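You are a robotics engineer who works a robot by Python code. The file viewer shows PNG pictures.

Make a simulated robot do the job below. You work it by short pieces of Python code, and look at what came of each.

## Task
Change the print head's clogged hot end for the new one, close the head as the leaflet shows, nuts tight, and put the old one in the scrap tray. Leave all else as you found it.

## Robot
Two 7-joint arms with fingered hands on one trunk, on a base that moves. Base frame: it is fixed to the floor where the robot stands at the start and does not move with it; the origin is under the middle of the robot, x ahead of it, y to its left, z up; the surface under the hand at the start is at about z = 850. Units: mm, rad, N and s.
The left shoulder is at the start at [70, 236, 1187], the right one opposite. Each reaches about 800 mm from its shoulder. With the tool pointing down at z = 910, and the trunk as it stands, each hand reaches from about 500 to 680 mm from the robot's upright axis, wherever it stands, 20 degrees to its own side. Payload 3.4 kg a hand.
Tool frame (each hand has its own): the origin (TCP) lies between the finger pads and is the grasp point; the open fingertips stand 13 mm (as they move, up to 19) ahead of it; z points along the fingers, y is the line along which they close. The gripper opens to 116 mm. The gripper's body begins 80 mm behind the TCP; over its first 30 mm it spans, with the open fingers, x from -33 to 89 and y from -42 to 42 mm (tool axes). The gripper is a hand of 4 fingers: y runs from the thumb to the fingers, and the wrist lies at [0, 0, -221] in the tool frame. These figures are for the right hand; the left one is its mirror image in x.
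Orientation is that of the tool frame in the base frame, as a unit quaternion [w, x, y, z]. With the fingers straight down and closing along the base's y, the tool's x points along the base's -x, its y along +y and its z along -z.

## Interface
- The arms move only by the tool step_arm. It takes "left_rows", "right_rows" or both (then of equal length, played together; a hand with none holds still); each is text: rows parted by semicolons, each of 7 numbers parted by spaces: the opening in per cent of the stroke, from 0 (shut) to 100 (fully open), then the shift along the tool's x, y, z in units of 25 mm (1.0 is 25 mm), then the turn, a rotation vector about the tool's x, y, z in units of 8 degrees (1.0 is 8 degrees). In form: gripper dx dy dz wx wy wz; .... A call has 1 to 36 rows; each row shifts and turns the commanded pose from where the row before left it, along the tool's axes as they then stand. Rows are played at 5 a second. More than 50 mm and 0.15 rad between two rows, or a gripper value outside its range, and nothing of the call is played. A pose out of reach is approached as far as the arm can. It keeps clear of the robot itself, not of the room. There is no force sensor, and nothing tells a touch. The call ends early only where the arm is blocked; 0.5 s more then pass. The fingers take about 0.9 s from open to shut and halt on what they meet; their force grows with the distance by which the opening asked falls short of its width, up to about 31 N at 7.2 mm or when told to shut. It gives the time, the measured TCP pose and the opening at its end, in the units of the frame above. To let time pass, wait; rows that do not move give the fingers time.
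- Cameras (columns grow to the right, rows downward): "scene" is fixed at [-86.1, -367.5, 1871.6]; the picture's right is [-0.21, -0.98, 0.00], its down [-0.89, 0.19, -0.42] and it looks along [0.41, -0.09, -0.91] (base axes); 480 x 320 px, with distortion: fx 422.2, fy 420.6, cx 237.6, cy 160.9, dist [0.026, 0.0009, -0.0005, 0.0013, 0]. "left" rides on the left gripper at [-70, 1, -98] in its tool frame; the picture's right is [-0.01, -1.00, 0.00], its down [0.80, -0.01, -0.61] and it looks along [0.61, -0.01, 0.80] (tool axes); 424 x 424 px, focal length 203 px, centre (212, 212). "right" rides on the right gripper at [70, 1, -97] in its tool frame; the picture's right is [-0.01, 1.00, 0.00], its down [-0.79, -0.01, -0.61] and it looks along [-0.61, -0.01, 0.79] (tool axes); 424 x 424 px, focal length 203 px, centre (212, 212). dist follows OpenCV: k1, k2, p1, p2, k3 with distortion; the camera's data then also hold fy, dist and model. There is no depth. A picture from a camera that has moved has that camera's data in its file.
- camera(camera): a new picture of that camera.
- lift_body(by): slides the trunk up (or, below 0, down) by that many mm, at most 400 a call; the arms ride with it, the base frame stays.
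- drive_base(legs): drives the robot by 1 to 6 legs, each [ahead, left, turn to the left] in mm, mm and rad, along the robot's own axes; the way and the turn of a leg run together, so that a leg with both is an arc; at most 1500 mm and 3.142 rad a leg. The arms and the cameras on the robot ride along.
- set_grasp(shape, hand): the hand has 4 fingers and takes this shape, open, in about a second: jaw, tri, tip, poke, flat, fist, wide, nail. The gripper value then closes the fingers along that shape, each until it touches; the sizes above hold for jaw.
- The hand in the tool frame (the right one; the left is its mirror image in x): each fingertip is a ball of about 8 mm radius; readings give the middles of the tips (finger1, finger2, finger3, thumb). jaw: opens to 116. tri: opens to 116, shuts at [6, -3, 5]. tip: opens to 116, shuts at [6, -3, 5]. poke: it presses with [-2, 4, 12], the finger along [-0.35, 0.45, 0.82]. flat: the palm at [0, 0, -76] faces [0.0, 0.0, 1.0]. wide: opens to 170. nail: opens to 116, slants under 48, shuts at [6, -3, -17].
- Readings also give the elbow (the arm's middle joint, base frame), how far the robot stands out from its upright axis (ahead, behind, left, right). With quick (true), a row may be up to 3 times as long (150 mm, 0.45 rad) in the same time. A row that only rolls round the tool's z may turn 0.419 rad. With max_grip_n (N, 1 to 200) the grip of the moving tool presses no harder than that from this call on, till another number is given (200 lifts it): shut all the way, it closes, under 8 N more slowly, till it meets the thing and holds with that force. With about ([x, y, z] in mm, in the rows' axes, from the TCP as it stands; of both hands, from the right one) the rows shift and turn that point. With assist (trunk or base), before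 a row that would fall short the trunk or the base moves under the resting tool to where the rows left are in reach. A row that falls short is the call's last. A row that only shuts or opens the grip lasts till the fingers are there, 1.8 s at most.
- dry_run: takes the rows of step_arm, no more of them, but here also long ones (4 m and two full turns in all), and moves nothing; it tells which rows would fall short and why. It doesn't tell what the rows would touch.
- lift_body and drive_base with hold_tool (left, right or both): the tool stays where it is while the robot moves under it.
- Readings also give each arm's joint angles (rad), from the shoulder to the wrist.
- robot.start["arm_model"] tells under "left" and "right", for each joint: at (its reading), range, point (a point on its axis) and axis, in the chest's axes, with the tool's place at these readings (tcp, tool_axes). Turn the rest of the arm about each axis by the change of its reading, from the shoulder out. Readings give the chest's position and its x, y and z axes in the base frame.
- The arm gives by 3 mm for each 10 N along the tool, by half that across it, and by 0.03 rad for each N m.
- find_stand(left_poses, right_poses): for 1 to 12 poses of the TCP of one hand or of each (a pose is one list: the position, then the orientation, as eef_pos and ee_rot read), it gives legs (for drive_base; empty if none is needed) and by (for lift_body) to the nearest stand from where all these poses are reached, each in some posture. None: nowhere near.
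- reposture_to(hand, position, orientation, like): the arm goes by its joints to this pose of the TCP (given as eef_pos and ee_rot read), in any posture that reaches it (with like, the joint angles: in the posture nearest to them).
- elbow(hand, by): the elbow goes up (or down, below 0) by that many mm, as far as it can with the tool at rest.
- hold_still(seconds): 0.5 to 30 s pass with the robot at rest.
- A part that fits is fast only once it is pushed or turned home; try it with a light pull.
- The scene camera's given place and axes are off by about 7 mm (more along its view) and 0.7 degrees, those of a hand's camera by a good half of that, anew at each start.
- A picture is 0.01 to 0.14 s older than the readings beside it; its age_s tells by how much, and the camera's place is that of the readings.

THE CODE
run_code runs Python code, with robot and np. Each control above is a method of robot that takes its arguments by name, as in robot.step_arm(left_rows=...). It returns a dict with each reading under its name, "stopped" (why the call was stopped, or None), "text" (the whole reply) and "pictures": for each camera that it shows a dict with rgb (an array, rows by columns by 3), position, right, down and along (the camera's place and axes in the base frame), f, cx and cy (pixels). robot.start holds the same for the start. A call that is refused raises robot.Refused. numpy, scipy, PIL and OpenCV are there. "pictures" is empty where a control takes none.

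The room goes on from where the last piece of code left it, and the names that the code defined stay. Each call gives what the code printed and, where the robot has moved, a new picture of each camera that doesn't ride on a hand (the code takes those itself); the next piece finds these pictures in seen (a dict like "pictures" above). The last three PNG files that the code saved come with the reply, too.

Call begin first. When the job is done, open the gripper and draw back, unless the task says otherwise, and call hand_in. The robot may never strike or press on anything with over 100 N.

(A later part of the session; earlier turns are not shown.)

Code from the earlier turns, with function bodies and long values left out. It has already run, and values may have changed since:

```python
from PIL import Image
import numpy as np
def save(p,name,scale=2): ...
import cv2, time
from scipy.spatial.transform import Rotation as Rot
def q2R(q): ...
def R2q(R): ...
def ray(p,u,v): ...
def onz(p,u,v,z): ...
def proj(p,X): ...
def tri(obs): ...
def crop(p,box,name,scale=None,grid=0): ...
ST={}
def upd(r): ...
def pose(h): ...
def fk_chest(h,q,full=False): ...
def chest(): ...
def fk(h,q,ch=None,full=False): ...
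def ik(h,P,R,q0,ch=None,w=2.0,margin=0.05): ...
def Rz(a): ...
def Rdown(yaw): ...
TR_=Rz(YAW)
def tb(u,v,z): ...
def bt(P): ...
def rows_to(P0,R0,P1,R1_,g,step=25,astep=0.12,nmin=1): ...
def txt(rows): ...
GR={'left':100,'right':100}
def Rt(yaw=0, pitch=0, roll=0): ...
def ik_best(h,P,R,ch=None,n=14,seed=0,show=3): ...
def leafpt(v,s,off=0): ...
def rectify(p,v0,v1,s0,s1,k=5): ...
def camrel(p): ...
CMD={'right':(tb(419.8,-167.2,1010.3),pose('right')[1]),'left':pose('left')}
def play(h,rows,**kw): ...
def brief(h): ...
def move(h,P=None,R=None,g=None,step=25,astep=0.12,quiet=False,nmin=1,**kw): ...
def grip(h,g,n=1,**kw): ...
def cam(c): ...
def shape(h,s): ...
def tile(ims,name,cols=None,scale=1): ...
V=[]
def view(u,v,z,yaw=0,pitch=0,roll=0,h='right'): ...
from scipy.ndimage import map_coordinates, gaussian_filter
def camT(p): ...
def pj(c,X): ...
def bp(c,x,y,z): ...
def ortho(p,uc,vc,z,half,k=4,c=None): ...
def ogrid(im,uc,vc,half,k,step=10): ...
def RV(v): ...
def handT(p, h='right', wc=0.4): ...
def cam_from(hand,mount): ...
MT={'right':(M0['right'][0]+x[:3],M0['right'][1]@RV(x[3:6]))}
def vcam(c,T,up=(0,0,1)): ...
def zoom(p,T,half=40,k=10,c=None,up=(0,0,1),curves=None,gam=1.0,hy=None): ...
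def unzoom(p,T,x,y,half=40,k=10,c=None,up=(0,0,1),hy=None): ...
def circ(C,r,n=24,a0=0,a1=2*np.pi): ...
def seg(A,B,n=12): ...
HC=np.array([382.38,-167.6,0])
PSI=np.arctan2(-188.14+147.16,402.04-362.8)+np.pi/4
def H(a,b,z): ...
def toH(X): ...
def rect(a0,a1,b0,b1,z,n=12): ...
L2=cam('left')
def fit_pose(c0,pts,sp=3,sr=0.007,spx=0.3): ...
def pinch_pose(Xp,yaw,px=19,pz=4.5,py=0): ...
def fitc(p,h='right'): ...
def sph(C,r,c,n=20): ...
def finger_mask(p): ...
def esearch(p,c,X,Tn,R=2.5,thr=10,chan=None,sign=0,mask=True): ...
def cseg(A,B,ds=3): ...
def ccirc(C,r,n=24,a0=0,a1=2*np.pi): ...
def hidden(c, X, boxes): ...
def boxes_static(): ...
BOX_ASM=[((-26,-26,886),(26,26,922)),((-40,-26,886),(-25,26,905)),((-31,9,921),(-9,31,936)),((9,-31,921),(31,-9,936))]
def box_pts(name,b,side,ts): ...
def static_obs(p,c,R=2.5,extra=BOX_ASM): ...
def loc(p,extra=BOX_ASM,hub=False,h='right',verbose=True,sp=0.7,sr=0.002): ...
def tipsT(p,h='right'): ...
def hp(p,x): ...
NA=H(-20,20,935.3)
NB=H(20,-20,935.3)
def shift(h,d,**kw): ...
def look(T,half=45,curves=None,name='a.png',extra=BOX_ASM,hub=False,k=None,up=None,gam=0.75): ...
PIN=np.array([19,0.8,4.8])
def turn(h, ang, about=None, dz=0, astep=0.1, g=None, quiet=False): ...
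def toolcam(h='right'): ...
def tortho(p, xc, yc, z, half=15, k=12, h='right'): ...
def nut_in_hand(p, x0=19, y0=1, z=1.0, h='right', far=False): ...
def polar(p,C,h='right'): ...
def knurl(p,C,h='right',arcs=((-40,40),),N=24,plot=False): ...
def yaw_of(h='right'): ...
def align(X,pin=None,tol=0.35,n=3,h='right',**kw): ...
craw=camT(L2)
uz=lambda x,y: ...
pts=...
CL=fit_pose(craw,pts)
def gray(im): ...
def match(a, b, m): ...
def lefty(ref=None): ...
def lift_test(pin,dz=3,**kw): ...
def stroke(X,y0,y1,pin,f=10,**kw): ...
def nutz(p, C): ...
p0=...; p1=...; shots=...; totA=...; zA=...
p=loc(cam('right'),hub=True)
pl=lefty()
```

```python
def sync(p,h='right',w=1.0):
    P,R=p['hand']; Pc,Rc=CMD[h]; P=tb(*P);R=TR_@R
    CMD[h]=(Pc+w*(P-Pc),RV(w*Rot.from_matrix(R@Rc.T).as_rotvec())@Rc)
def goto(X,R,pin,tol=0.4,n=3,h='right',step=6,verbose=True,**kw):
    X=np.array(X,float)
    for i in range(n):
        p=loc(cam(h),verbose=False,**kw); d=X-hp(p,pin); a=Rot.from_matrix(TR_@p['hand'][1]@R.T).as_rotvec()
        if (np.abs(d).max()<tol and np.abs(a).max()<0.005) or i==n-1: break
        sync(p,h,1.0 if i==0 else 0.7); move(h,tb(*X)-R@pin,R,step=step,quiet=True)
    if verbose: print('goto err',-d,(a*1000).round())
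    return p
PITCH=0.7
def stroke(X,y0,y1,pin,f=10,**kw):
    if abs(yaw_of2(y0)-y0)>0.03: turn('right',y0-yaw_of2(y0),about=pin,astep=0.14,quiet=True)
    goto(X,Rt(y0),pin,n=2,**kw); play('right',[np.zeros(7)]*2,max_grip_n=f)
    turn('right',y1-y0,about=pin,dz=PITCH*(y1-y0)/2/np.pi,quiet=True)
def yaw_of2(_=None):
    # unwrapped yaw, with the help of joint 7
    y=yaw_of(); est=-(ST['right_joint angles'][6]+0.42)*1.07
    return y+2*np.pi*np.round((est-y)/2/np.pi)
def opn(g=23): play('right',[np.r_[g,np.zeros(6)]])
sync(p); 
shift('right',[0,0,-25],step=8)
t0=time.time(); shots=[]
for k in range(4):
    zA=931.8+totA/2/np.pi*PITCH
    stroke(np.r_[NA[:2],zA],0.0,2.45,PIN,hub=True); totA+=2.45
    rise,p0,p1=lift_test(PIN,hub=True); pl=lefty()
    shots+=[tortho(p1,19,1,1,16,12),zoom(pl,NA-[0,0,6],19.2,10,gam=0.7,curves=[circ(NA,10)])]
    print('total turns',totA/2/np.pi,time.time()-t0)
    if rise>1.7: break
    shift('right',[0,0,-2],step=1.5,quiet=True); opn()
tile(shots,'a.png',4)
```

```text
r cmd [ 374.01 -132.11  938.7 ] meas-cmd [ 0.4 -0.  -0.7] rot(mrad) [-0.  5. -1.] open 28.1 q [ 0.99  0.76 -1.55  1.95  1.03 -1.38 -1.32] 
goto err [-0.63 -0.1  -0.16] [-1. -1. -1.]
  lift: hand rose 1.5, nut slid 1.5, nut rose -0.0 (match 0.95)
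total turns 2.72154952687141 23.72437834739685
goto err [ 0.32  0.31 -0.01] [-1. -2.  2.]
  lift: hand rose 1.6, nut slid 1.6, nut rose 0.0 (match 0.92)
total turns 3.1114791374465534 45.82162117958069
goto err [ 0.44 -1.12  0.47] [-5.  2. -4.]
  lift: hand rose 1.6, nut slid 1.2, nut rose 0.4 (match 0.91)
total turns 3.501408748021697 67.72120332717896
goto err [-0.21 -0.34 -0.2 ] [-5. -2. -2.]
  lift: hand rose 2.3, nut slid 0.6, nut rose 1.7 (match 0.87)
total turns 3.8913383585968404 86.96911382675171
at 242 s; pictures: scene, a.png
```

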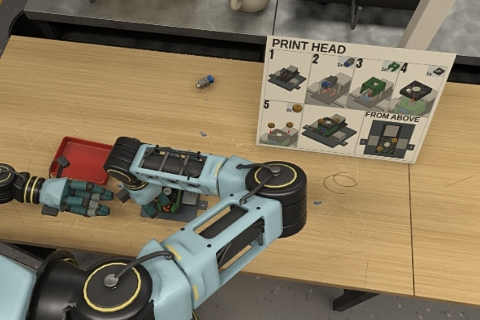

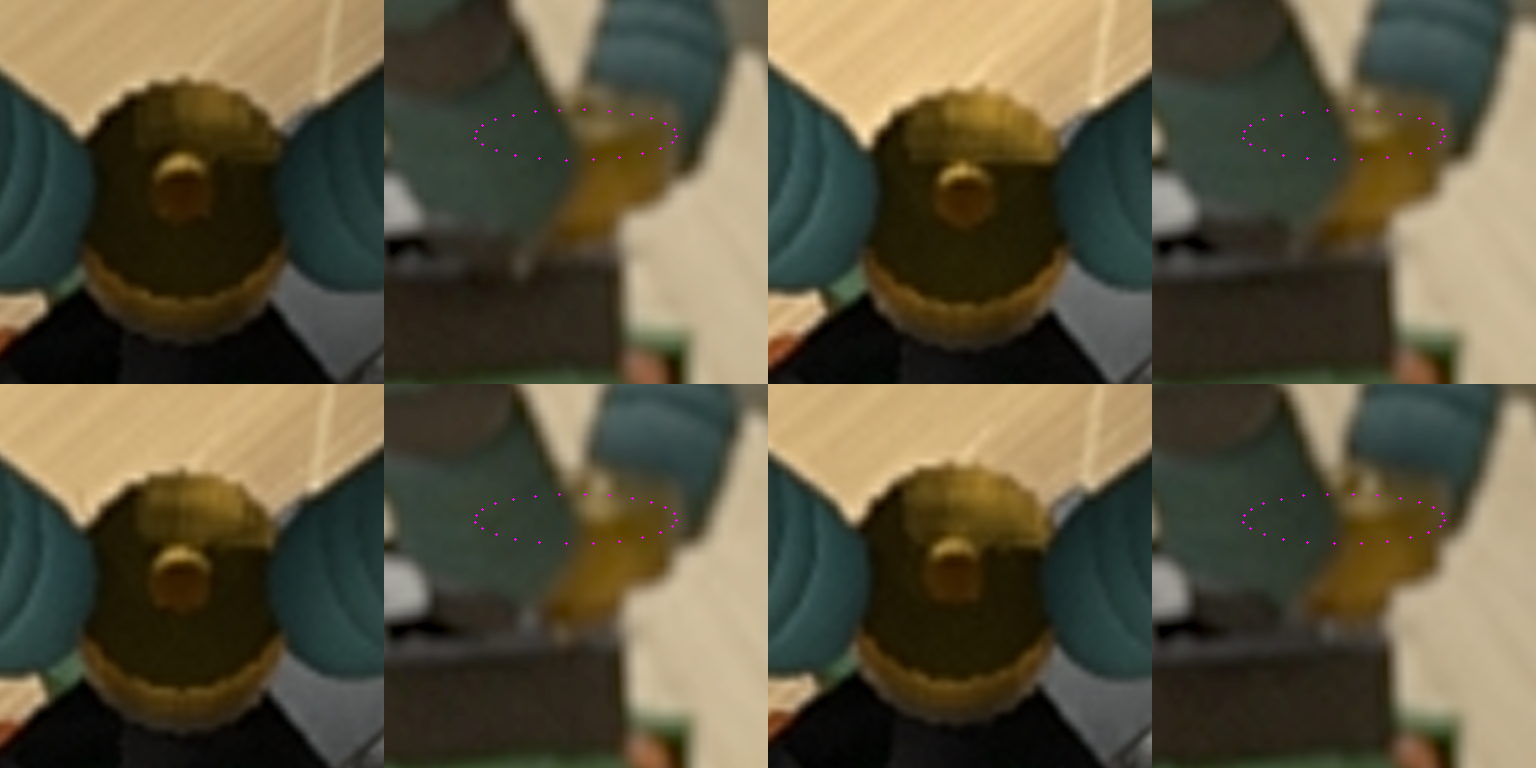

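```python
pl0=lefty()
rise,p0,p1=lift_test(PIN,dz=2,hub=True); pl=lefty(); brief('right')
tile([zoom(q,NA-[0,0,6],19.2,16,gam=0.7,curves=[circ(NA,10)]) for q in (pl0,pl)]+[tortho(q,19,1,1,16,19) for q in (p0,p1)],'a.png',2)
```

```text
lift: hand rose 1.6, nut slid 5.0, nut rose -3.4 (match 0.88)
r cmd [ 348.84 -134.43  942.32] meas-cmd [-0.3  0.2 -0.2] rot(mrad) [-1. -6. -5.] open 27.8 q [ 1.15  0.8  -1.77  2.06  1.05 -1.29 -2.65]
at 243 s; pictures: scene, a.png
```

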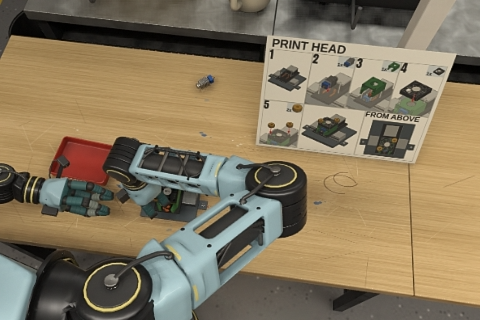

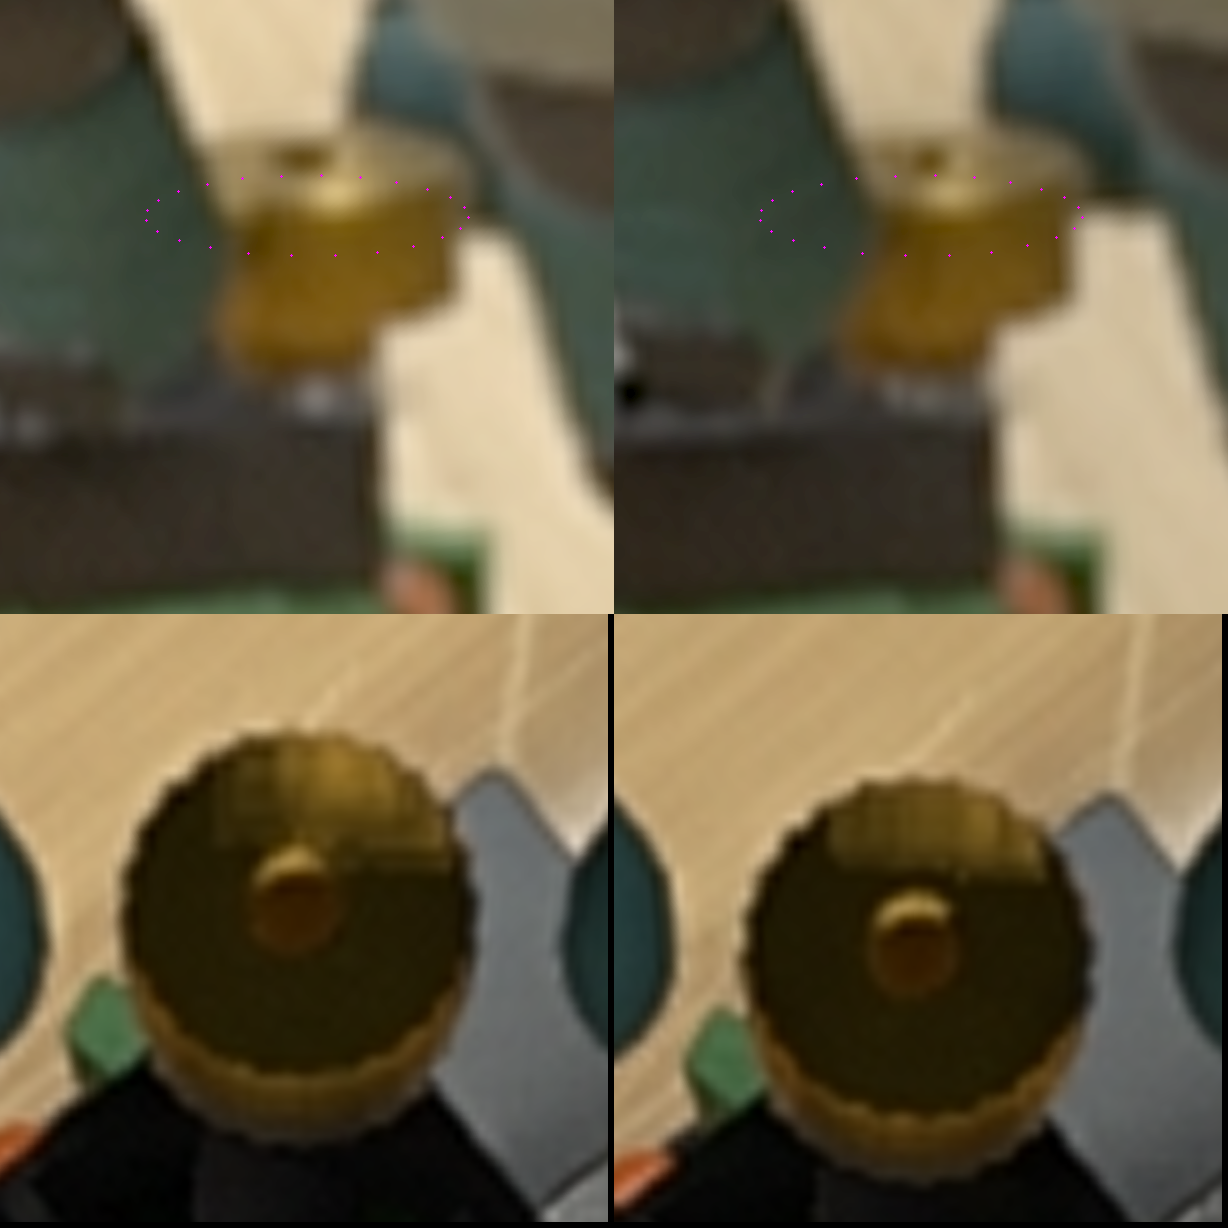

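```python
def side_dz(pa,pb,C,zc,side=1):
    # vertical shift of the nut's lower corner between two side pictures
    _,r,dn,_,_=vcam(pa['fit'],np.r_[C[:2],zc]); T=np.r_[C[:2],zc]+side*7.5*r
    a=zoom(pa,T,9,10,hy=9);b=zoom(pb,T,9,10,hy=9); d,sc=match(a,b,45); return -d[1]/10/0.97,d[0]/10,sc
def lift_side(C,zc,dz=3,side=1):
    pa=lefty(); shift('right',[0,0,dz],step=1.5,quiet=True); play('right',[np.r_[GR['right'],np.zeros(6)]]*2); pb=lefty()
    r=side_dz(pa,pb,C,zc,side); print('  lift: nut rose %.1f, sideways %.1f, match %.2f'%r); return r[0],pa,pb
shift('right',[0,0,-3],step=1.5,quiet=True)
shots=[]
for k in range(4):
    up=totA/2/np.pi*PITCH
    stroke(np.r_[NA[:2],931.5+up],0.0,2.45,PIN,hub=True); totA+=2.45
    rise,pa,pb=lift_side(NA,926+up)
    shots+=[zoom(q,NA-[0,0,6],19.2,10,gam=0.7,curves=[circ(NA,10)]) for q in (pa,pb)]
    print('total turns',totA/2/np.pi)
    if rise>1.3: break
    shift('right',[0,0,-2],step=1.5,quiet=True); opn()
tile(shots,'a.png',4); brief('right')
```

```text
goto err [0.06 0.17 0.37] [-4. -1. -0.]
  lift: nut rose 2.4, sideways -1.3, match 1.00
total turns 4.281267969171984
r cmd [ 348.84 -134.43  942.3 ] meas-cmd [ 0.4 -0.4 -1.5] rot(mrad) [-2.  2. -7.] open 11.5 q [ 1.14  0.8  -1.76  2.04  1.06 -1.28 -2.66]
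at 257 s; pictures: scene, a.png
```

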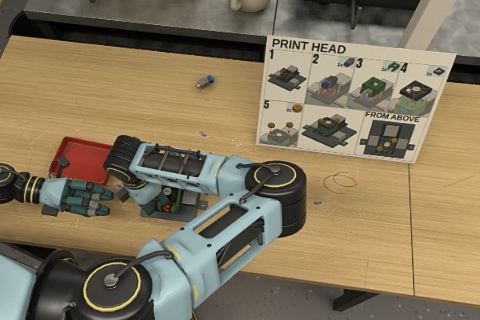

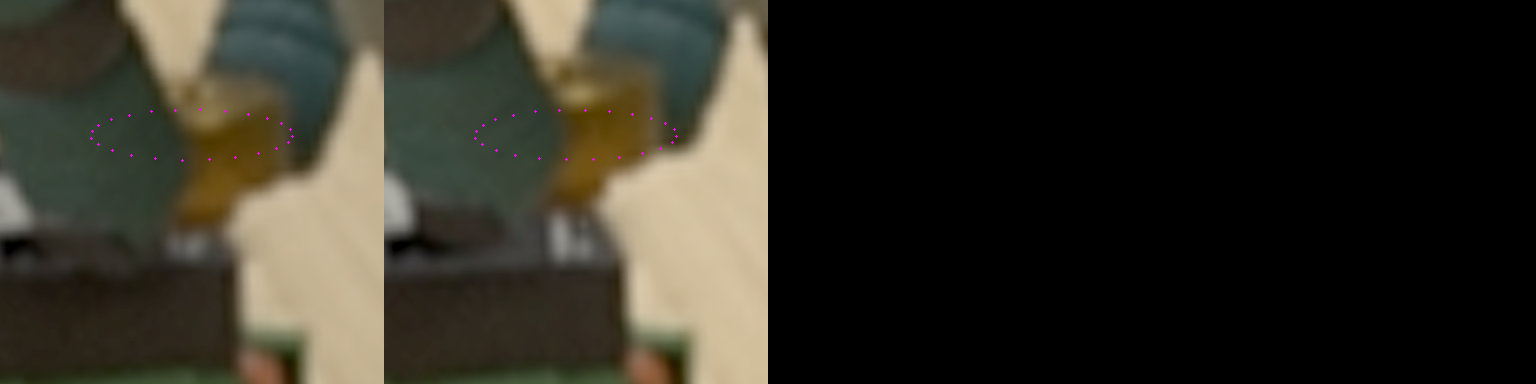

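```python
shift('right',[0,0,8],step=3)
turn('right',0.0-yaw_of2(),astep=0.12,dz=10)
pr=loc(cam('right'),hub=True); pl=lefty(); print(nut_in_hand(pr),ST['right_fingertips']); A_held=pr
tile([zoom(pr,H(-20,20,935),35,10,up=(1,0,0),gam=0.75),zoom(pl,H(-20,20,935),35,10,gam=0.7)],'a.png')
def hpf(im): g=gray(im); return g-gaussian_filter(g,12)
for (u,v,ii) in [(312,-174,(0,1,2,3,5,6,9,10,11)),(400,-58,(0,1,2,3,8,10,11))]:
    out=[]
    for z in (847,848,849,850,851,852,853):
        ims=[hpf(ortho(V[i],u,v,z,16,4)) for i in ii]; ims=[a/a.std() for a in ims]; out.append(np.mean(ims,0).std())
    print(np.round(out,3)*100)
for u,v in [(320,-320),(320,-400),(410,-340),(490,-320)]:
    print(ik('right',tb(u,v,863),Rt(0),np.array(ST['right_joint angles'])))
```

```text
r cmd [ 348.84 -134.43  950.3 ] meas-cmd [-0.6  0.4 -0.4] rot(mrad) [-2.  2. -7.] open 11.5 q [ 1.15  0.81 -1.75  2.06  1.07 -1.3  -2.65] 
r cmd [ 381.96 -147.97  960.3 ] meas-cmd [ 0.3  0.4 -0.4] rot(mrad) [ 3. -4.  3.] open 11.4 q [ 0.93  0.82 -1.42  1.99  1.04 -1.45 -0.4 ] 
loc n 64 inl 49 hand [ 382.62 -147.97  960.67] -cmd [ 0.66 -0.01  0.37] rot [ 1.4 -2.1  2.6]
[22.15  0.35  1.  ] [[18.8, 15.5, 3.8], [-18.8, 4.7, 3.4], [-18.3, -7.4, 4.4], [18.1, -15.5, 3.7]]
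[62.6 66.4 70.  72.2 72.4 70.3 66.8]
[76.4 80.1 83.1 86.5 86.5 79.2 67.2]
(array([ 0.73,  1.27, -1.55,  1.93,  0.98, -0.96, -0.71]), np.float64(0.02644537982820195))
(array([ 0.73,  1.39, -1.55,  1.81,  1.15, -0.83, -0.98]), np.float64(0.04389541507280173))
(array([ 0.79,  1.09, -1.43,  1.59,  1.17, -1.03, -0.97]), np.float64(0.03463249464990451))
(array([ 0.87,  0.82, -1.36,  1.23,  1.21, -1.13, -1.12]), np.float64(0.05322372686009742))
at 263 s; pictures: scene, a.png
```

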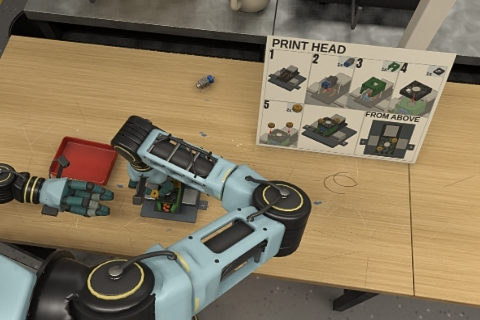

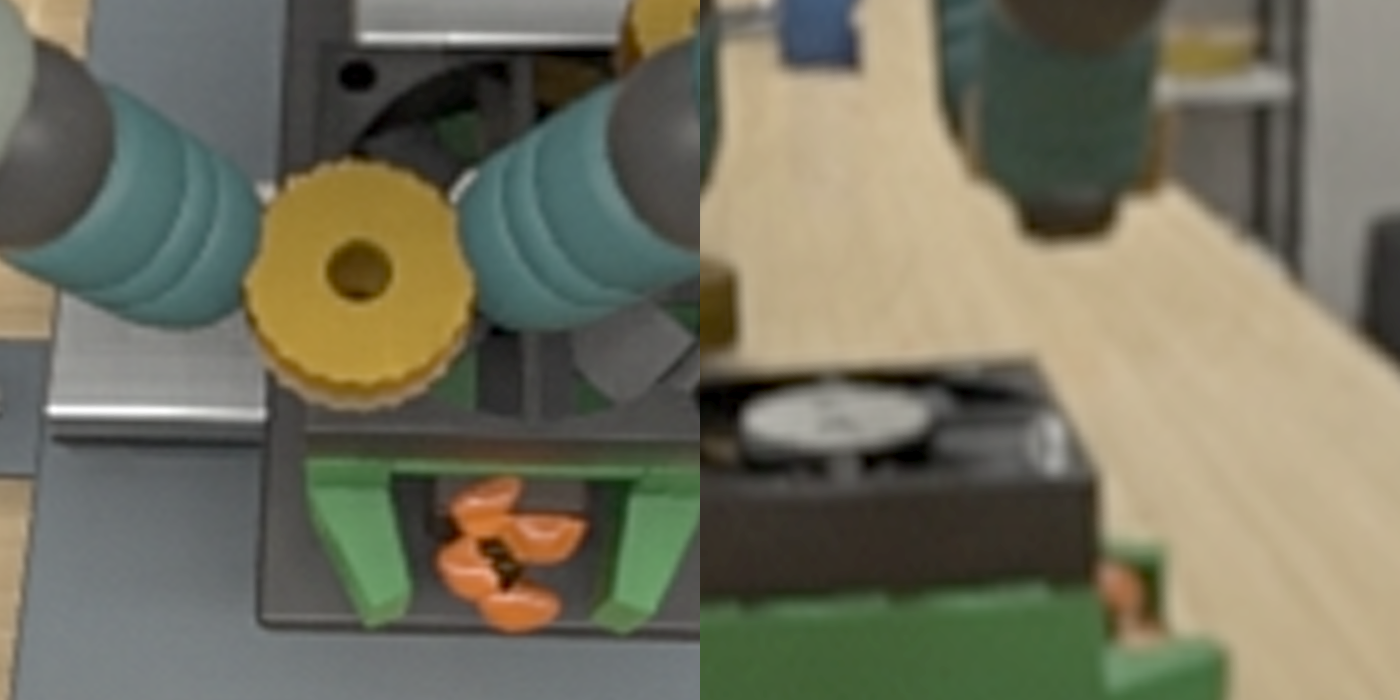

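```python
sync(pr)
def mv(X,R,pin,h='right',**kw): return move(h,tb(*X)-R@np.array(pin,float),R,**kw)
PA=np.array([325,-315.])
mv([*PA,956],Rt(0),PIN,step=20)
mv([*PA,868],Rt(0),PIN,step=15)
p=fitc(cam('right')); print(nut_in_hand(p,21),handT(p)[0]); ims=[tortho(p,19,1,1,20,10)]
mv([*PA,861.5],Rt(0),PIN,step=2.5); p=fitc(cam('right')); print(nut_in_hand(p,21),handT(p)[0]); ims+=[tortho(p,19,1,1,20,10)]
mv([*PA,859.5],Rt(0),PIN,step=1); p=fitc(cam('right')); print(nut_in_hand(p,21),handT(p)[0]); ims+=[tortho(p,19,1,1,20,10)]
tile(ims,'a.png')
```

```text
r cmd [ 344.  -315.8  960.8] meas-cmd [-2.2 -0.2 -0.8] rot(mrad) [-3.  4. -5.] open 11.4 q [ 0.82  1.39 -1.38  2.13  1.15 -1.19 -0.75] 
r cmd [ 344.  -315.8  872.8] meas-cmd [-1.6 -2.3 -0.8] rot(mrad) [-5.  5. -5.] open 9.8 q [ 0.7   1.23 -1.45  1.9   1.01 -1.03 -0.75] 
[23.35  0.15  1.  ] [ 343.09 -316.85  872.15]
r cmd [ 344.  -315.8  866.3] meas-cmd [-0.5 -0.9 -0.8] rot(mrad) [-5.  5. -5.] open 10.5 q [ 0.69  1.21 -1.45  1.87  1.   -1.02 -0.75] 
[22.95  0.15  1.  ] [ 343.42 -316.09  865.7 ]
r cmd [ 344.  -315.8  864.3] meas-cmd [-1.4 -0.8  1.5] rot(mrad) [-5.  5. -5.] open 10.5 q [ 0.69  1.21 -1.45  1.87  1.   -1.02 -0.75] 
[22.55 -0.15  1.  ] [ 343.62 -316.25  864.72]
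at 269 s; pictures: scene, a.png
```

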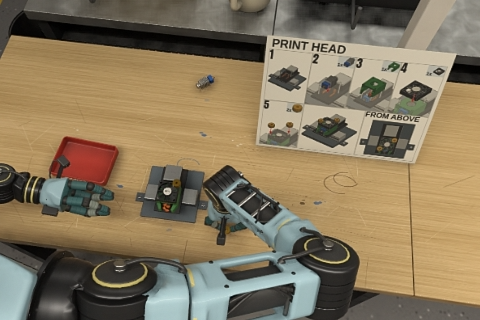

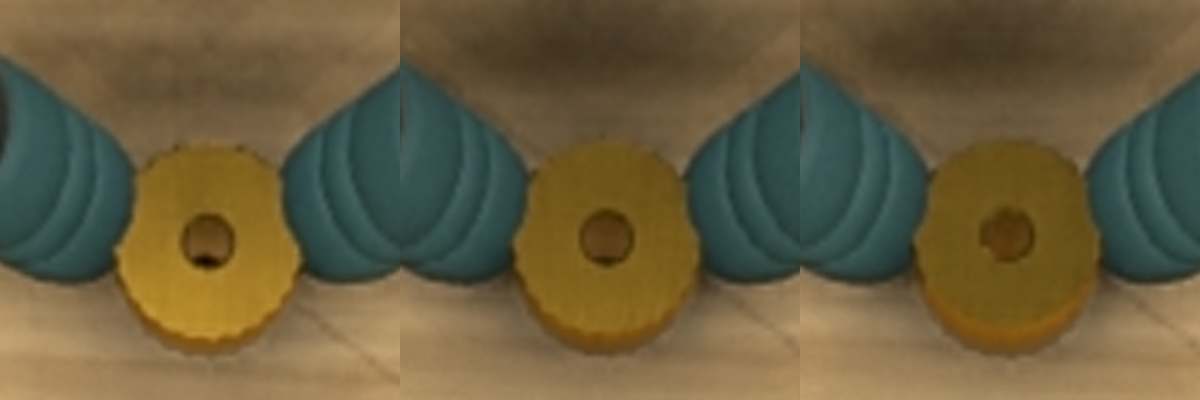

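```python
shift('right',[0,0,-0.6],step=1)
play('right',[np.r_[g,np.zeros(6)] for g in (12,16,19,22,26,26)])
p=fitc(cam('right')); ims=[tortho(p,19,1,1,20,10)]; print(nut_in_hand(p,21),handT(p)[0])
shift('right',[0,0,30],step=8); p=fitc(cam('right')); ims+=[ortho(p,*PA,863.2,20,10)]
tile(ims,'a.png')
mv([*PA,965],Rt(0),PIN,step=25)
```

```text
r cmd [ 344.  -315.8  863.7] meas-cmd [-1.4 -0.8  1.9] rot(mrad) [-5.  5. -5.] open 10.6 q [ 0.69  1.2  -1.45  1.87  1.   -1.02 -0.75] 
[22.25  0.05  1.  ] [ 343.55 -316.21  864.21]
r cmd [ 344.  -315.8  893.7] meas-cmd [-1.1  0.9 -0.2] rot(mrad) [-5.  3. -5.] open 30.6 q [ 0.71  1.26 -1.42  1.97  1.03 -1.07 -0.74] 
r cmd [ 344.  -315.8  969.8] meas-cmd [-0.   0.2 -1.7] rot(mrad) [-5.  3. -5.] open 30.6 q [ 0.8   1.4  -1.33  2.15  1.16 -1.22 -0.75]
at 279 s; pictures: scene, a.png
```

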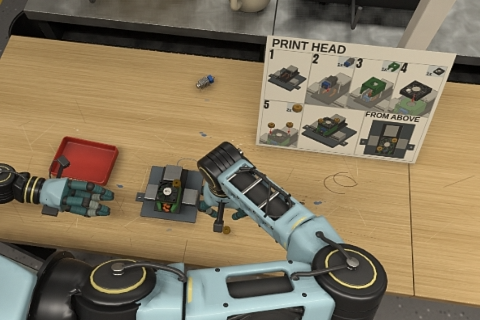

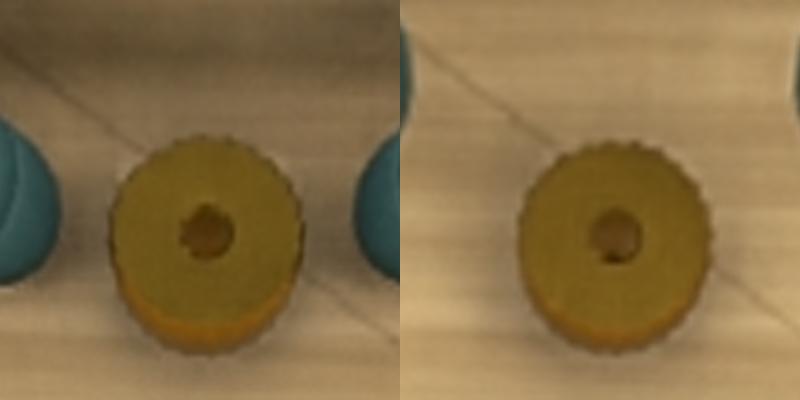

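```python
BOX_B=[b for i,b in enumerate(BOX_ASM) if i!=2]
mv([*NB[:2],965],Rt(0),PIN,g=23)
turn('right',-3.0,astep=0.14)
goto(np.r_[NB[:2],945],Rt(-3.0),PIN,hub=True,extra=BOX_B)
p=goto(np.r_[NB[:2],931.8],Rt(-3.0),PIN,hub=True,extra=BOX_B,step=4); ims=[tortho(p,19,1,1,16,12)]
play('right',[np.zeros(7)]*2,max_grip_n=20); p=cam('right'); ims+=[tortho(p,19,1,1,16,12)]; c=nut_in_hand(p); print(c,knurl(p,c))
for a in (0.13,0.13,0.13):
    turn('right',a,astep=0.065); p=cam('right'); c=nut_in_hand(p); print(c,knurl(p,c)); ims+=[tortho(p,19,1,1,16,12)]
opn()
tile(ims,'a.png',3)
```

```text
r cmd [ 420.98 -188.93  969.8 ] meas-cmd [-3.   0.6 -0.8] rot(mrad) [-5.  7. -5.] open 26.3 q [ 0.95  0.87 -1.37  1.89  1.11 -1.44 -0.56] 
r cmd [ 383.05 -190.02  969.8 ] meas-cmd [-0.9  0.5 -1.5] rot(mrad) [ 3.  3. -1.] open 26.3 q [ 0.62  0.9  -1.05  2.04  0.96 -1.56  2.43] 
goto err [0.85 0.64 0.4 ] [-5.  2.  1.]
goto err [-0.24 -0.05  0.26] [ 2. -4.  1.]
code26:5: RuntimeWarning: divide by zero encountered in divide
  sel=(t>np.radians(a0))&(t<np.radians(a1)); s=np.clip(y[20:60,sel]/np.median(y[5:15,sel],axis=0),0,1).sum(0)*0.05
code26:5: RuntimeWarning: invalid value encountered in divide
  sel=(t>np.radians(a0))&(t<np.radians(a1)); s=np.clip(y[20:60,sel]/np.median(y[5:15,sel],axis=0),0,1).sum(0)*0.05
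[15.35 -2.95  1.  ] [(np.float64(nan), np.float64(nan))]
r cmd [ 383.46 -192.45  936.6 ] meas-cmd [-0.3  1.3 -1. ] rot(mrad) [-3.  1.  1.] open 10.1 q [ 0.59  0.88 -1.1   1.97  0.91 -1.49  2.27] 
[21.85 -2.95  1.  ] [(np.float64(0.3), np.float64(0.123))]
r cmd [ 384.17 -194.82  936.6 ] meas-cmd [-0.5 -0.2  0.1] rot(mrad) [-1.  2. -1.] open 10.1 q [ 0.61  0.88 -1.11  1.96  0.92 -1.48  2.15] 
[22.05  4.95  1.  ] [(np.float64(nan), np.float64(nan))]
r cmd [ 385.19 -197.07  936.6 ] meas-cmd [-0.9 -0.8 -0.4] rot(mrad) [-1.  2. -2.] open 10.1 q [ 0.62  0.9  -1.12  1.96  0.93 -1.47  2.02] 
[19.25  4.95  1.  ] [(np.float64(nan), np.float64(nan))]
at 294 s; pictures: scene, a.png
```

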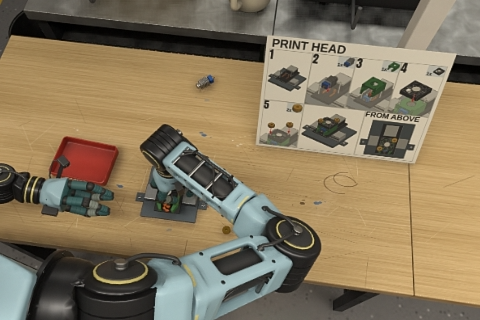

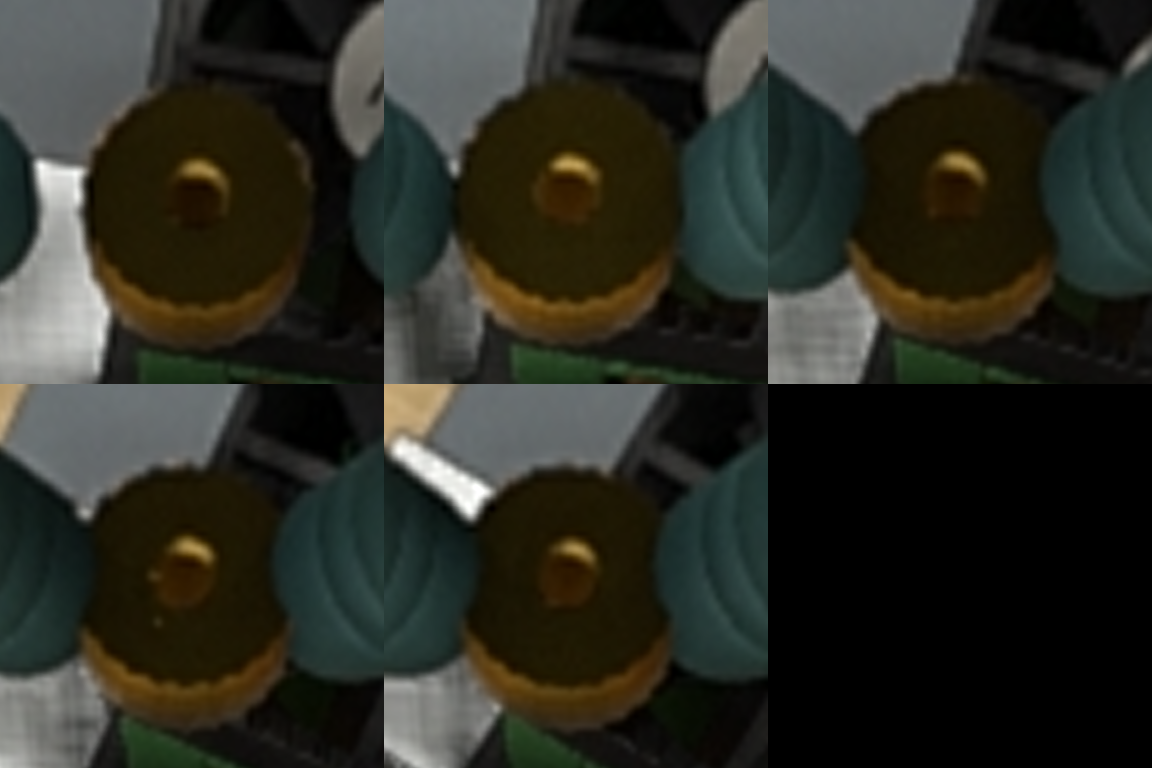

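```python
totB=0.39
def stroke(X,y0,y1,pin,f=10,**kw):
    if abs(yaw_of2()-y0)>0.03: turn('right',y0-yaw_of2(),about=pin,astep=0.14,quiet=True)
    goto(X,Rt(y0),pin,n=3,**kw); play('right',[np.zeros(7)]*4,max_grip_n=f)
    turn('right',y1-y0,about=pin,dz=PITCH*(y1-y0)/2/np.pi,quiet=True)
shots=[]
for k in range(4):
    up=totB/2/np.pi*PITCH; y0=-2.6 if k==0 else -2.9
    stroke(np.r_[NB[:2],931.6+up],y0,2.3,PIN,hub=True,extra=BOX_B); totB+=2.3-y0
    brief('right'); shots.append(tortho(cam('right'),19,1,1,16,12)); opn()
turn('right',1.57-yaw_of2(),astep=0.14)
shift('right',[0,0,25],step=10)
pl=lefty(); print(totB/2/np.pi, side_dz(L2,pl,NB,927,-1))
tile(shots+[zoom(q,NB-[0,0,6],19.2,10,gam=0.7,curves=[circ(NB,10)]) for q in (L2,pl)],'a.png',3)
```

```text
goto err [-0.3   0.05  0.22] [-1.  1. -2.]
r cmd [ 389.91 -173.43  936.99] meas-cmd [-0.2  0.6  0.1] rot(mrad) [ 0. -0. -3.] open 9.1 q [ 1.15  0.87 -1.72  1.93  1.13 -1.24 -2.7 ] 
goto err [ 0.09 -0.37  0.78] [1. 1. 1.]
r cmd [ 389.91 -173.43  937.57] meas-cmd [ 0.2 -1.  -0.5] rot(mrad) [ 2. -1.  0.] open 9.4 q [ 1.15  0.87 -1.72  1.94  1.12 -1.24 -2.7 ] 
goto err [0.62 0.19 0.08] [-2. -4.  5.]
r cmd [ 389.91 -173.43  938.15] meas-cmd [-1.  -1.2  0.3] rot(mrad) [ 5. -3.  3.] open 11.5 q [ 1.13  0.87 -1.7   1.94  1.11 -1.24 -2.71] 
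goto err [ 0.14 -0.86 -0.31] [-4.  1. -2.]
r cmd [ 389.91 -173.43  938.73] meas-cmd [-1.4  0.6 -1.7] rot(mrad) [2. 1. 7.] open 10.9 q [ 1.15  0.87 -1.72  1.94  1.13 -1.24 -2.71] 
r cmd [ 402.79 -169.13  938.73] meas-cmd [ 0.4 -1.3 -0.2] rot(mrad) [-0. -0.  0.] open 27.7 q [ 1.11  0.84 -1.65  1.88  1.13 -1.28 -2.01] 
r cmd [ 402.79 -169.13  963.73] meas-cmd [ 0.9 -1.4 -0.5] rot(mrad) [-0. -0.  2.] open 27.7 q [ 1.14  0.87 -1.62  1.94  1.17 -1.33 -2.  ] 
3.3247467611896933 (np.float64(2.1226203779584356), np.float64(-0.33324889838695526), np.float32(0.9932627))
at 385 s; pictures: scene, a.png
```

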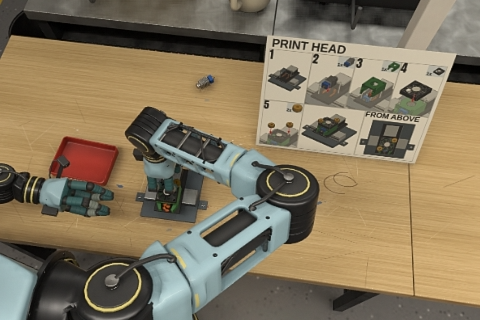

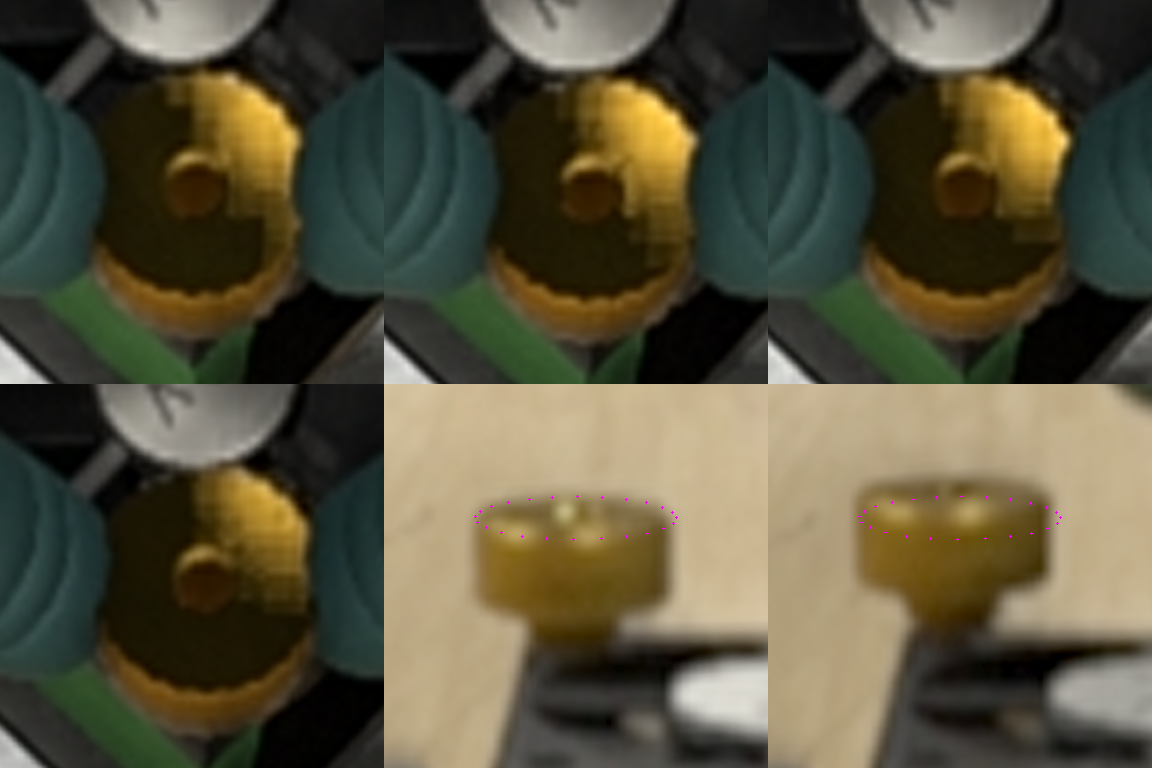

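```python
shift('right',[0,0,-25],step=8)
up=2.2
stroke(np.r_[NB[:2],931.2+up],0.2,2.0,PIN,hub=True,extra=BOX_B); totB+=1.8; opn()
stroke(np.r_[NB[:2],931.2+up+0.2],-1.8,2.3,PIN,f=7,hub=True,extra=BOX_B); totB+=4.1
p0=cam('right')
rise,pa,pb=lift_side(NB,929,side=0); p1=cam('right')
tile([zoom(q,NB-[0,0,3],19.2,12,gam=0.7,curves=[circ(NB,10)]) for q in (pa,pb)]+[tortho(q,19,1,1,16,14.4) for q in (p0,p1)],'a.png',2); brief('right')
```

```text
r cmd [ 402.79 -169.13  938.73] meas-cmd [ 1.2 -1.3 -0.6] rot(mrad) [-1. -2.  2.] open 27.7 q [ 1.1   0.84 -1.64  1.88  1.13 -1.28 -2.02] 
goto err [-0.17  0.37 -0.35] [-5.  1.  1.]
goto err [ 0.16 -0.12 -0.18] [-2.  0.  3.]
  lift: nut rose 3.5, sideways -1.6, match 0.89
r cmd [ 389.91 -173.43  941.86] meas-cmd [-0.6 -0.5 -0.2] rot(mrad) [3. 3. 2.] open 8.9 q [ 1.15  0.87 -1.71  1.94  1.13 -1.25 -2.71]
at 416 s; pictures: scene, a.png
```

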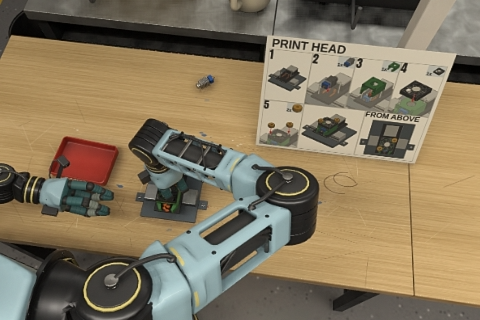

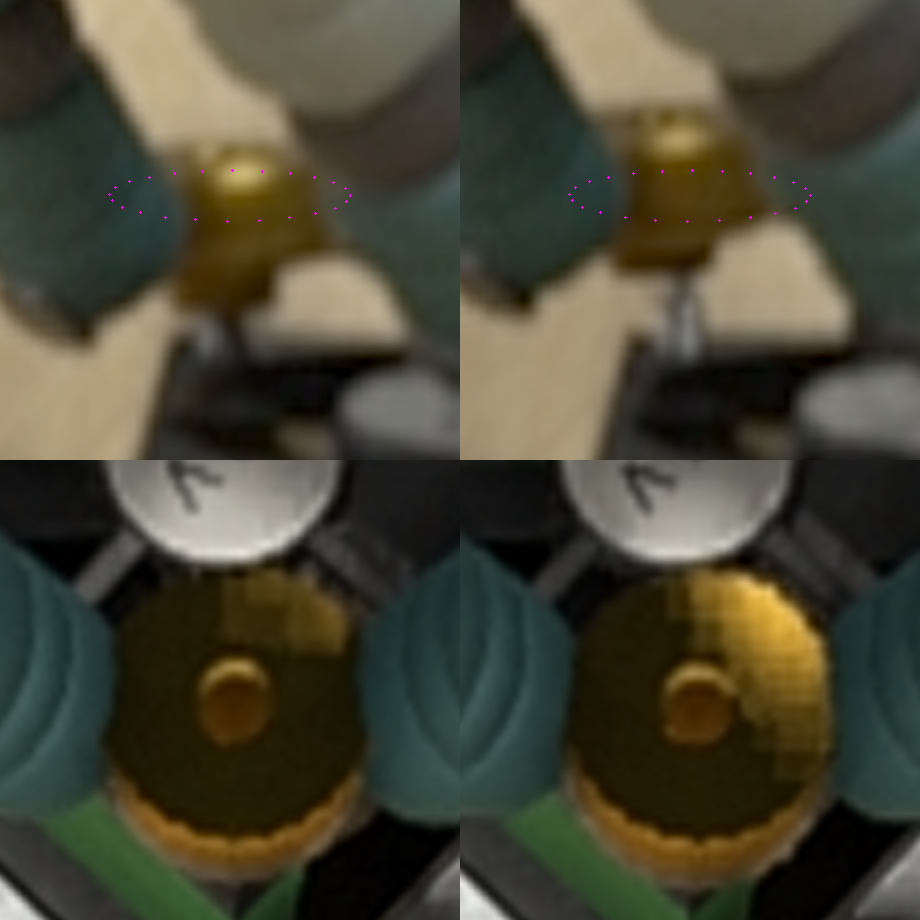

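```python
shift('right',[0,0,10],step=3)
turn('right',0.0-yaw_of2(),astep=0.12,dz=12)
BOX_F=BOX_ASM[:2]
pr=loc(cam('right'),hub=False,extra=BOX_F); pl=lefty(); L_fan=pl; print(nut_in_hand(pr),ST['right_fingertips']); B_held=pr; sync(pr)
Image.fromarray(zoom(pl,H(0,0,925),40,14,gam=0.6,hy=25)).save('b.png')
PB=np.array([325,-390.])
mv([*PB,956],Rt(0),PIN,step=20)
mv([*PB,868],Rt(0),PIN,step=15)
p=fitc(cam('right')); print(nut_in_hand(p,20),handT(p)[0]); ims=[tortho(pr,19,1,1,20,10),tortho(p,19,1,1,20,10)]
mv([*PB,861.5],Rt(0),PIN,step=2.5); p=fitc(cam('right')); print(nut_in_hand(p,20),handT(p)[0]); ims+=[tortho(p,19,1,1,20,10)]
mv([*PB,859],Rt(0),PIN,step=1); p=fitc(cam('right')); print(nut_in_hand(p,20),handT(p)[0]); ims+=[tortho(p,19,1,1,20,10)]
tile(ims,'a.png')
```

```text
r cmd [ 389.91 -173.43  951.86] meas-cmd [-0.9 -1.9  1.1] rot(mrad) [3. 3. 2.] open 8.9 q [ 1.16  0.89 -1.7   1.97  1.15 -1.27 -2.71] 
r cmd [ 420.98 -188.93  963.86] meas-cmd [ 0.8 -0.5 -1.8] rot(mrad) [ 7. -3.  6.] open 9.1 q [ 1.    0.88 -1.44  1.87  1.13 -1.37 -0.56] 
loc n 144 inl 123 hand [ 420.82 -189.03  962.7 ] -cmd [-0.15 -0.11 -1.16] rot [ 6.1 -1.   6.4]
[20.85  0.75  1.  ] [[19.3, 16.3, 4.7], [-19.0, 5.8, 4.0], [-19.0, -6.7, 4.2], [18.2, -14.7, 4.2]]
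r cmd [ 344.  -390.8  960.8] meas-cmd [ 0.9 -0.5 -0.1] rot(mrad) [-0.  0.  1.] open 8.8 q [ 0.85  1.53 -1.42  2.02  1.28 -1.08 -1.01] 
r cmd [ 344.  -390.8  872.8] meas-cmd [-0.7  0.4 -0. ] rot(mrad) [2. 2. 1.] open 9.3 q [ 0.73  1.35 -1.49  1.79  1.17 -0.91 -0.99] 
[21.45  0.45  1.  ] [ 343.67 -390.15  873.04]
r cmd [ 344.  -390.8  866.3] meas-cmd [-1.   0.4  1.4] rot(mrad) [2. 2. 1.] open 8.3 q [ 0.72  1.33 -1.49  1.77  1.16 -0.9  -0.99] 
[21.55  0.45  1.  ] [ 343.3  -390.31  867.02]
r cmd [ 344.  -390.8  863.8] meas-cmd [-1.2  1.3  1. ] rot(mrad) [-0.  0.  1.] open 8.5 q [ 0.72  1.33 -1.49  1.77  1.16 -0.89 -0.99] 
[21.65  0.35  1.  ] [ 343.26 -390.41  864.34]
at 430 s; pictures: scene, b.png, a.png
```

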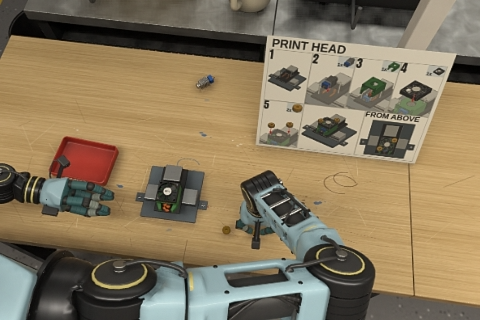

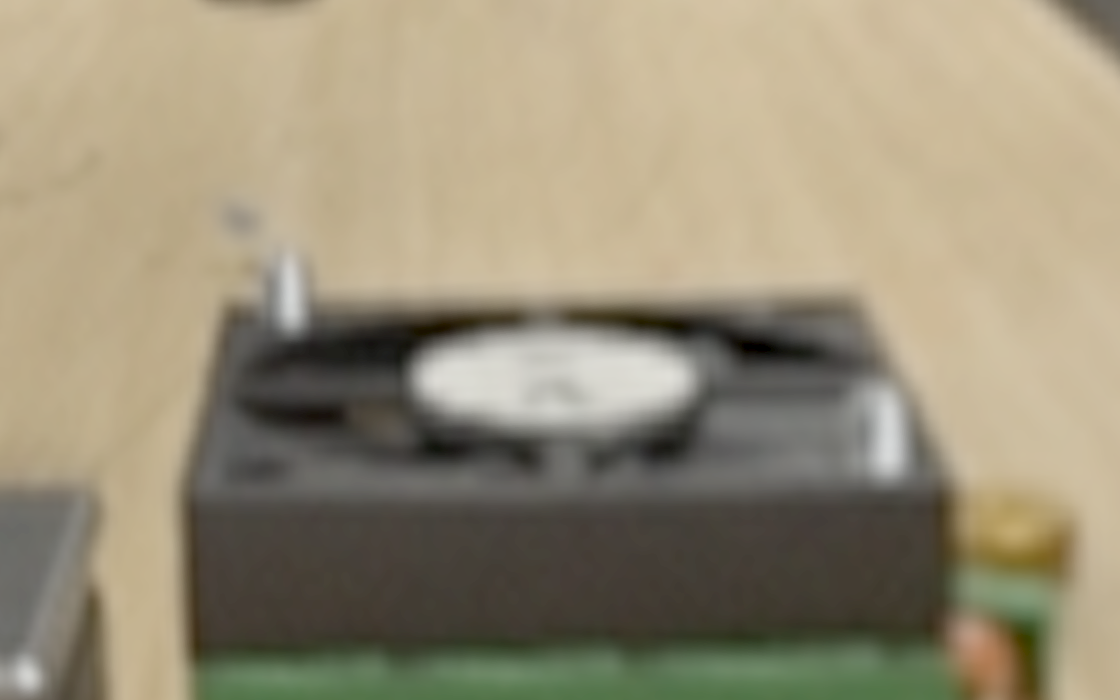

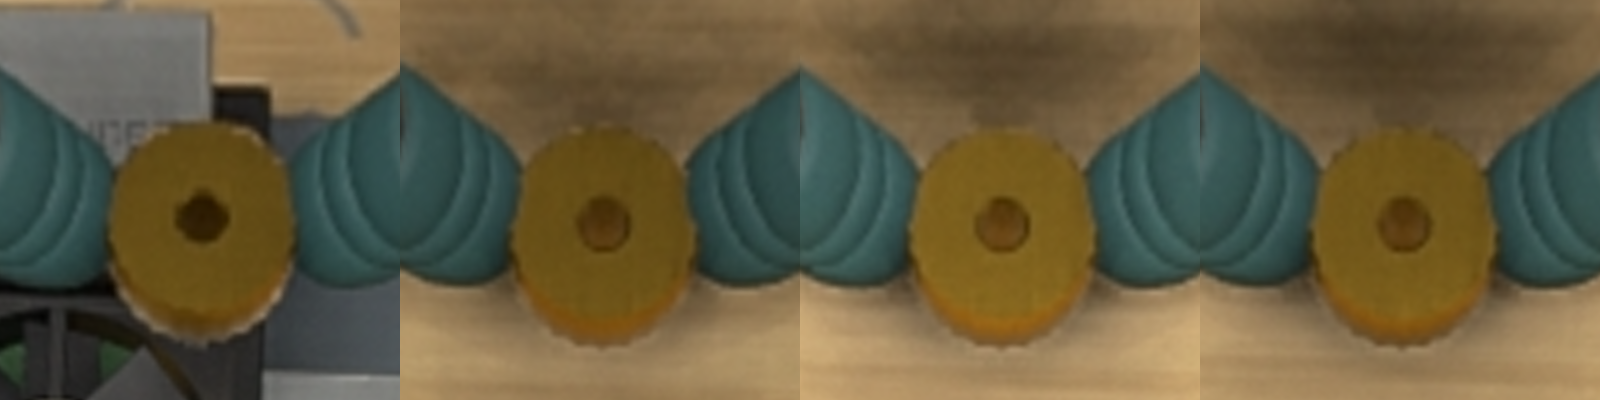

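```python
shift('right',[0,0,-0.5],step=1)
play('right',[np.r_[g,np.zeros(6)] for g in (12,16,19,22,26,26)])
p=fitc(cam('right')); ims=[tortho(p,19,1,1,20,10)]; print(nut_in_hand(p,21),handT(p)[0])
shift('right',[0,0,30],step=8); p=fitc(cam('right')); ims+=[ortho(p,*PB,863.2,20,10)]
mv([*PB,965],Rt(0),PIN,step=25)
CEN=np.array([0,0.8,4.8])
mv(H(0,0,960),Rt(PSI),CEN,g=62)
F0=goto(H(0,0,945),Rt(PSI),CEN,hub=True,extra=BOX_F)
ims+=[ortho(F0,*HC[:2],922.6,40,10)]
tile(ims,'a.png'); print(ST['right_opening'],ST['right_fingertips'])
```

```text
r cmd [ 344.  -390.8  863.3] meas-cmd [-1.9  1.3  0.1] rot(mrad) [2. 2. 1.] open 8.5 q [ 0.72  1.33 -1.49  1.77  1.16 -0.89 -0.99] 
[21.35  0.75  1.  ] [ 342.79 -389.94  863.7 ]
r cmd [ 344.  -390.8  893.3] meas-cmd [-0.6 -0.8  0.1] rot(mrad) [-0.  0.  1.] open 30.6 q [ 0.74  1.4  -1.46  1.86  1.19 -0.95 -0.99] 
r cmd [ 344.  -390.8  969.8] meas-cmd [1.  0.7 2. ] rot(mrad) [-0.  0.  1.] open 30.6 q [ 0.83  1.55 -1.36  2.04  1.29 -1.1  -1.01] 
r cmd [ 382.45 -168.45  964.8 ] meas-cmd [-0.2 -0.4 -0.6] rot(mrad) [-3.  6. -1.] open 71.4 q [ 0.97  0.89 -1.46  2.01  1.08 -1.41 -0.4 ] 
goto err [0.42 0.78 0.36] [-3.  0. -1.]
71.4 [[19.1, 43.5, 4.8], [-19.0, 43.4, 5.9], [-19.3, -42.5, 5.0], [18.8, -44.3, 4.6]]
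at 441 s; pictures: scene
```

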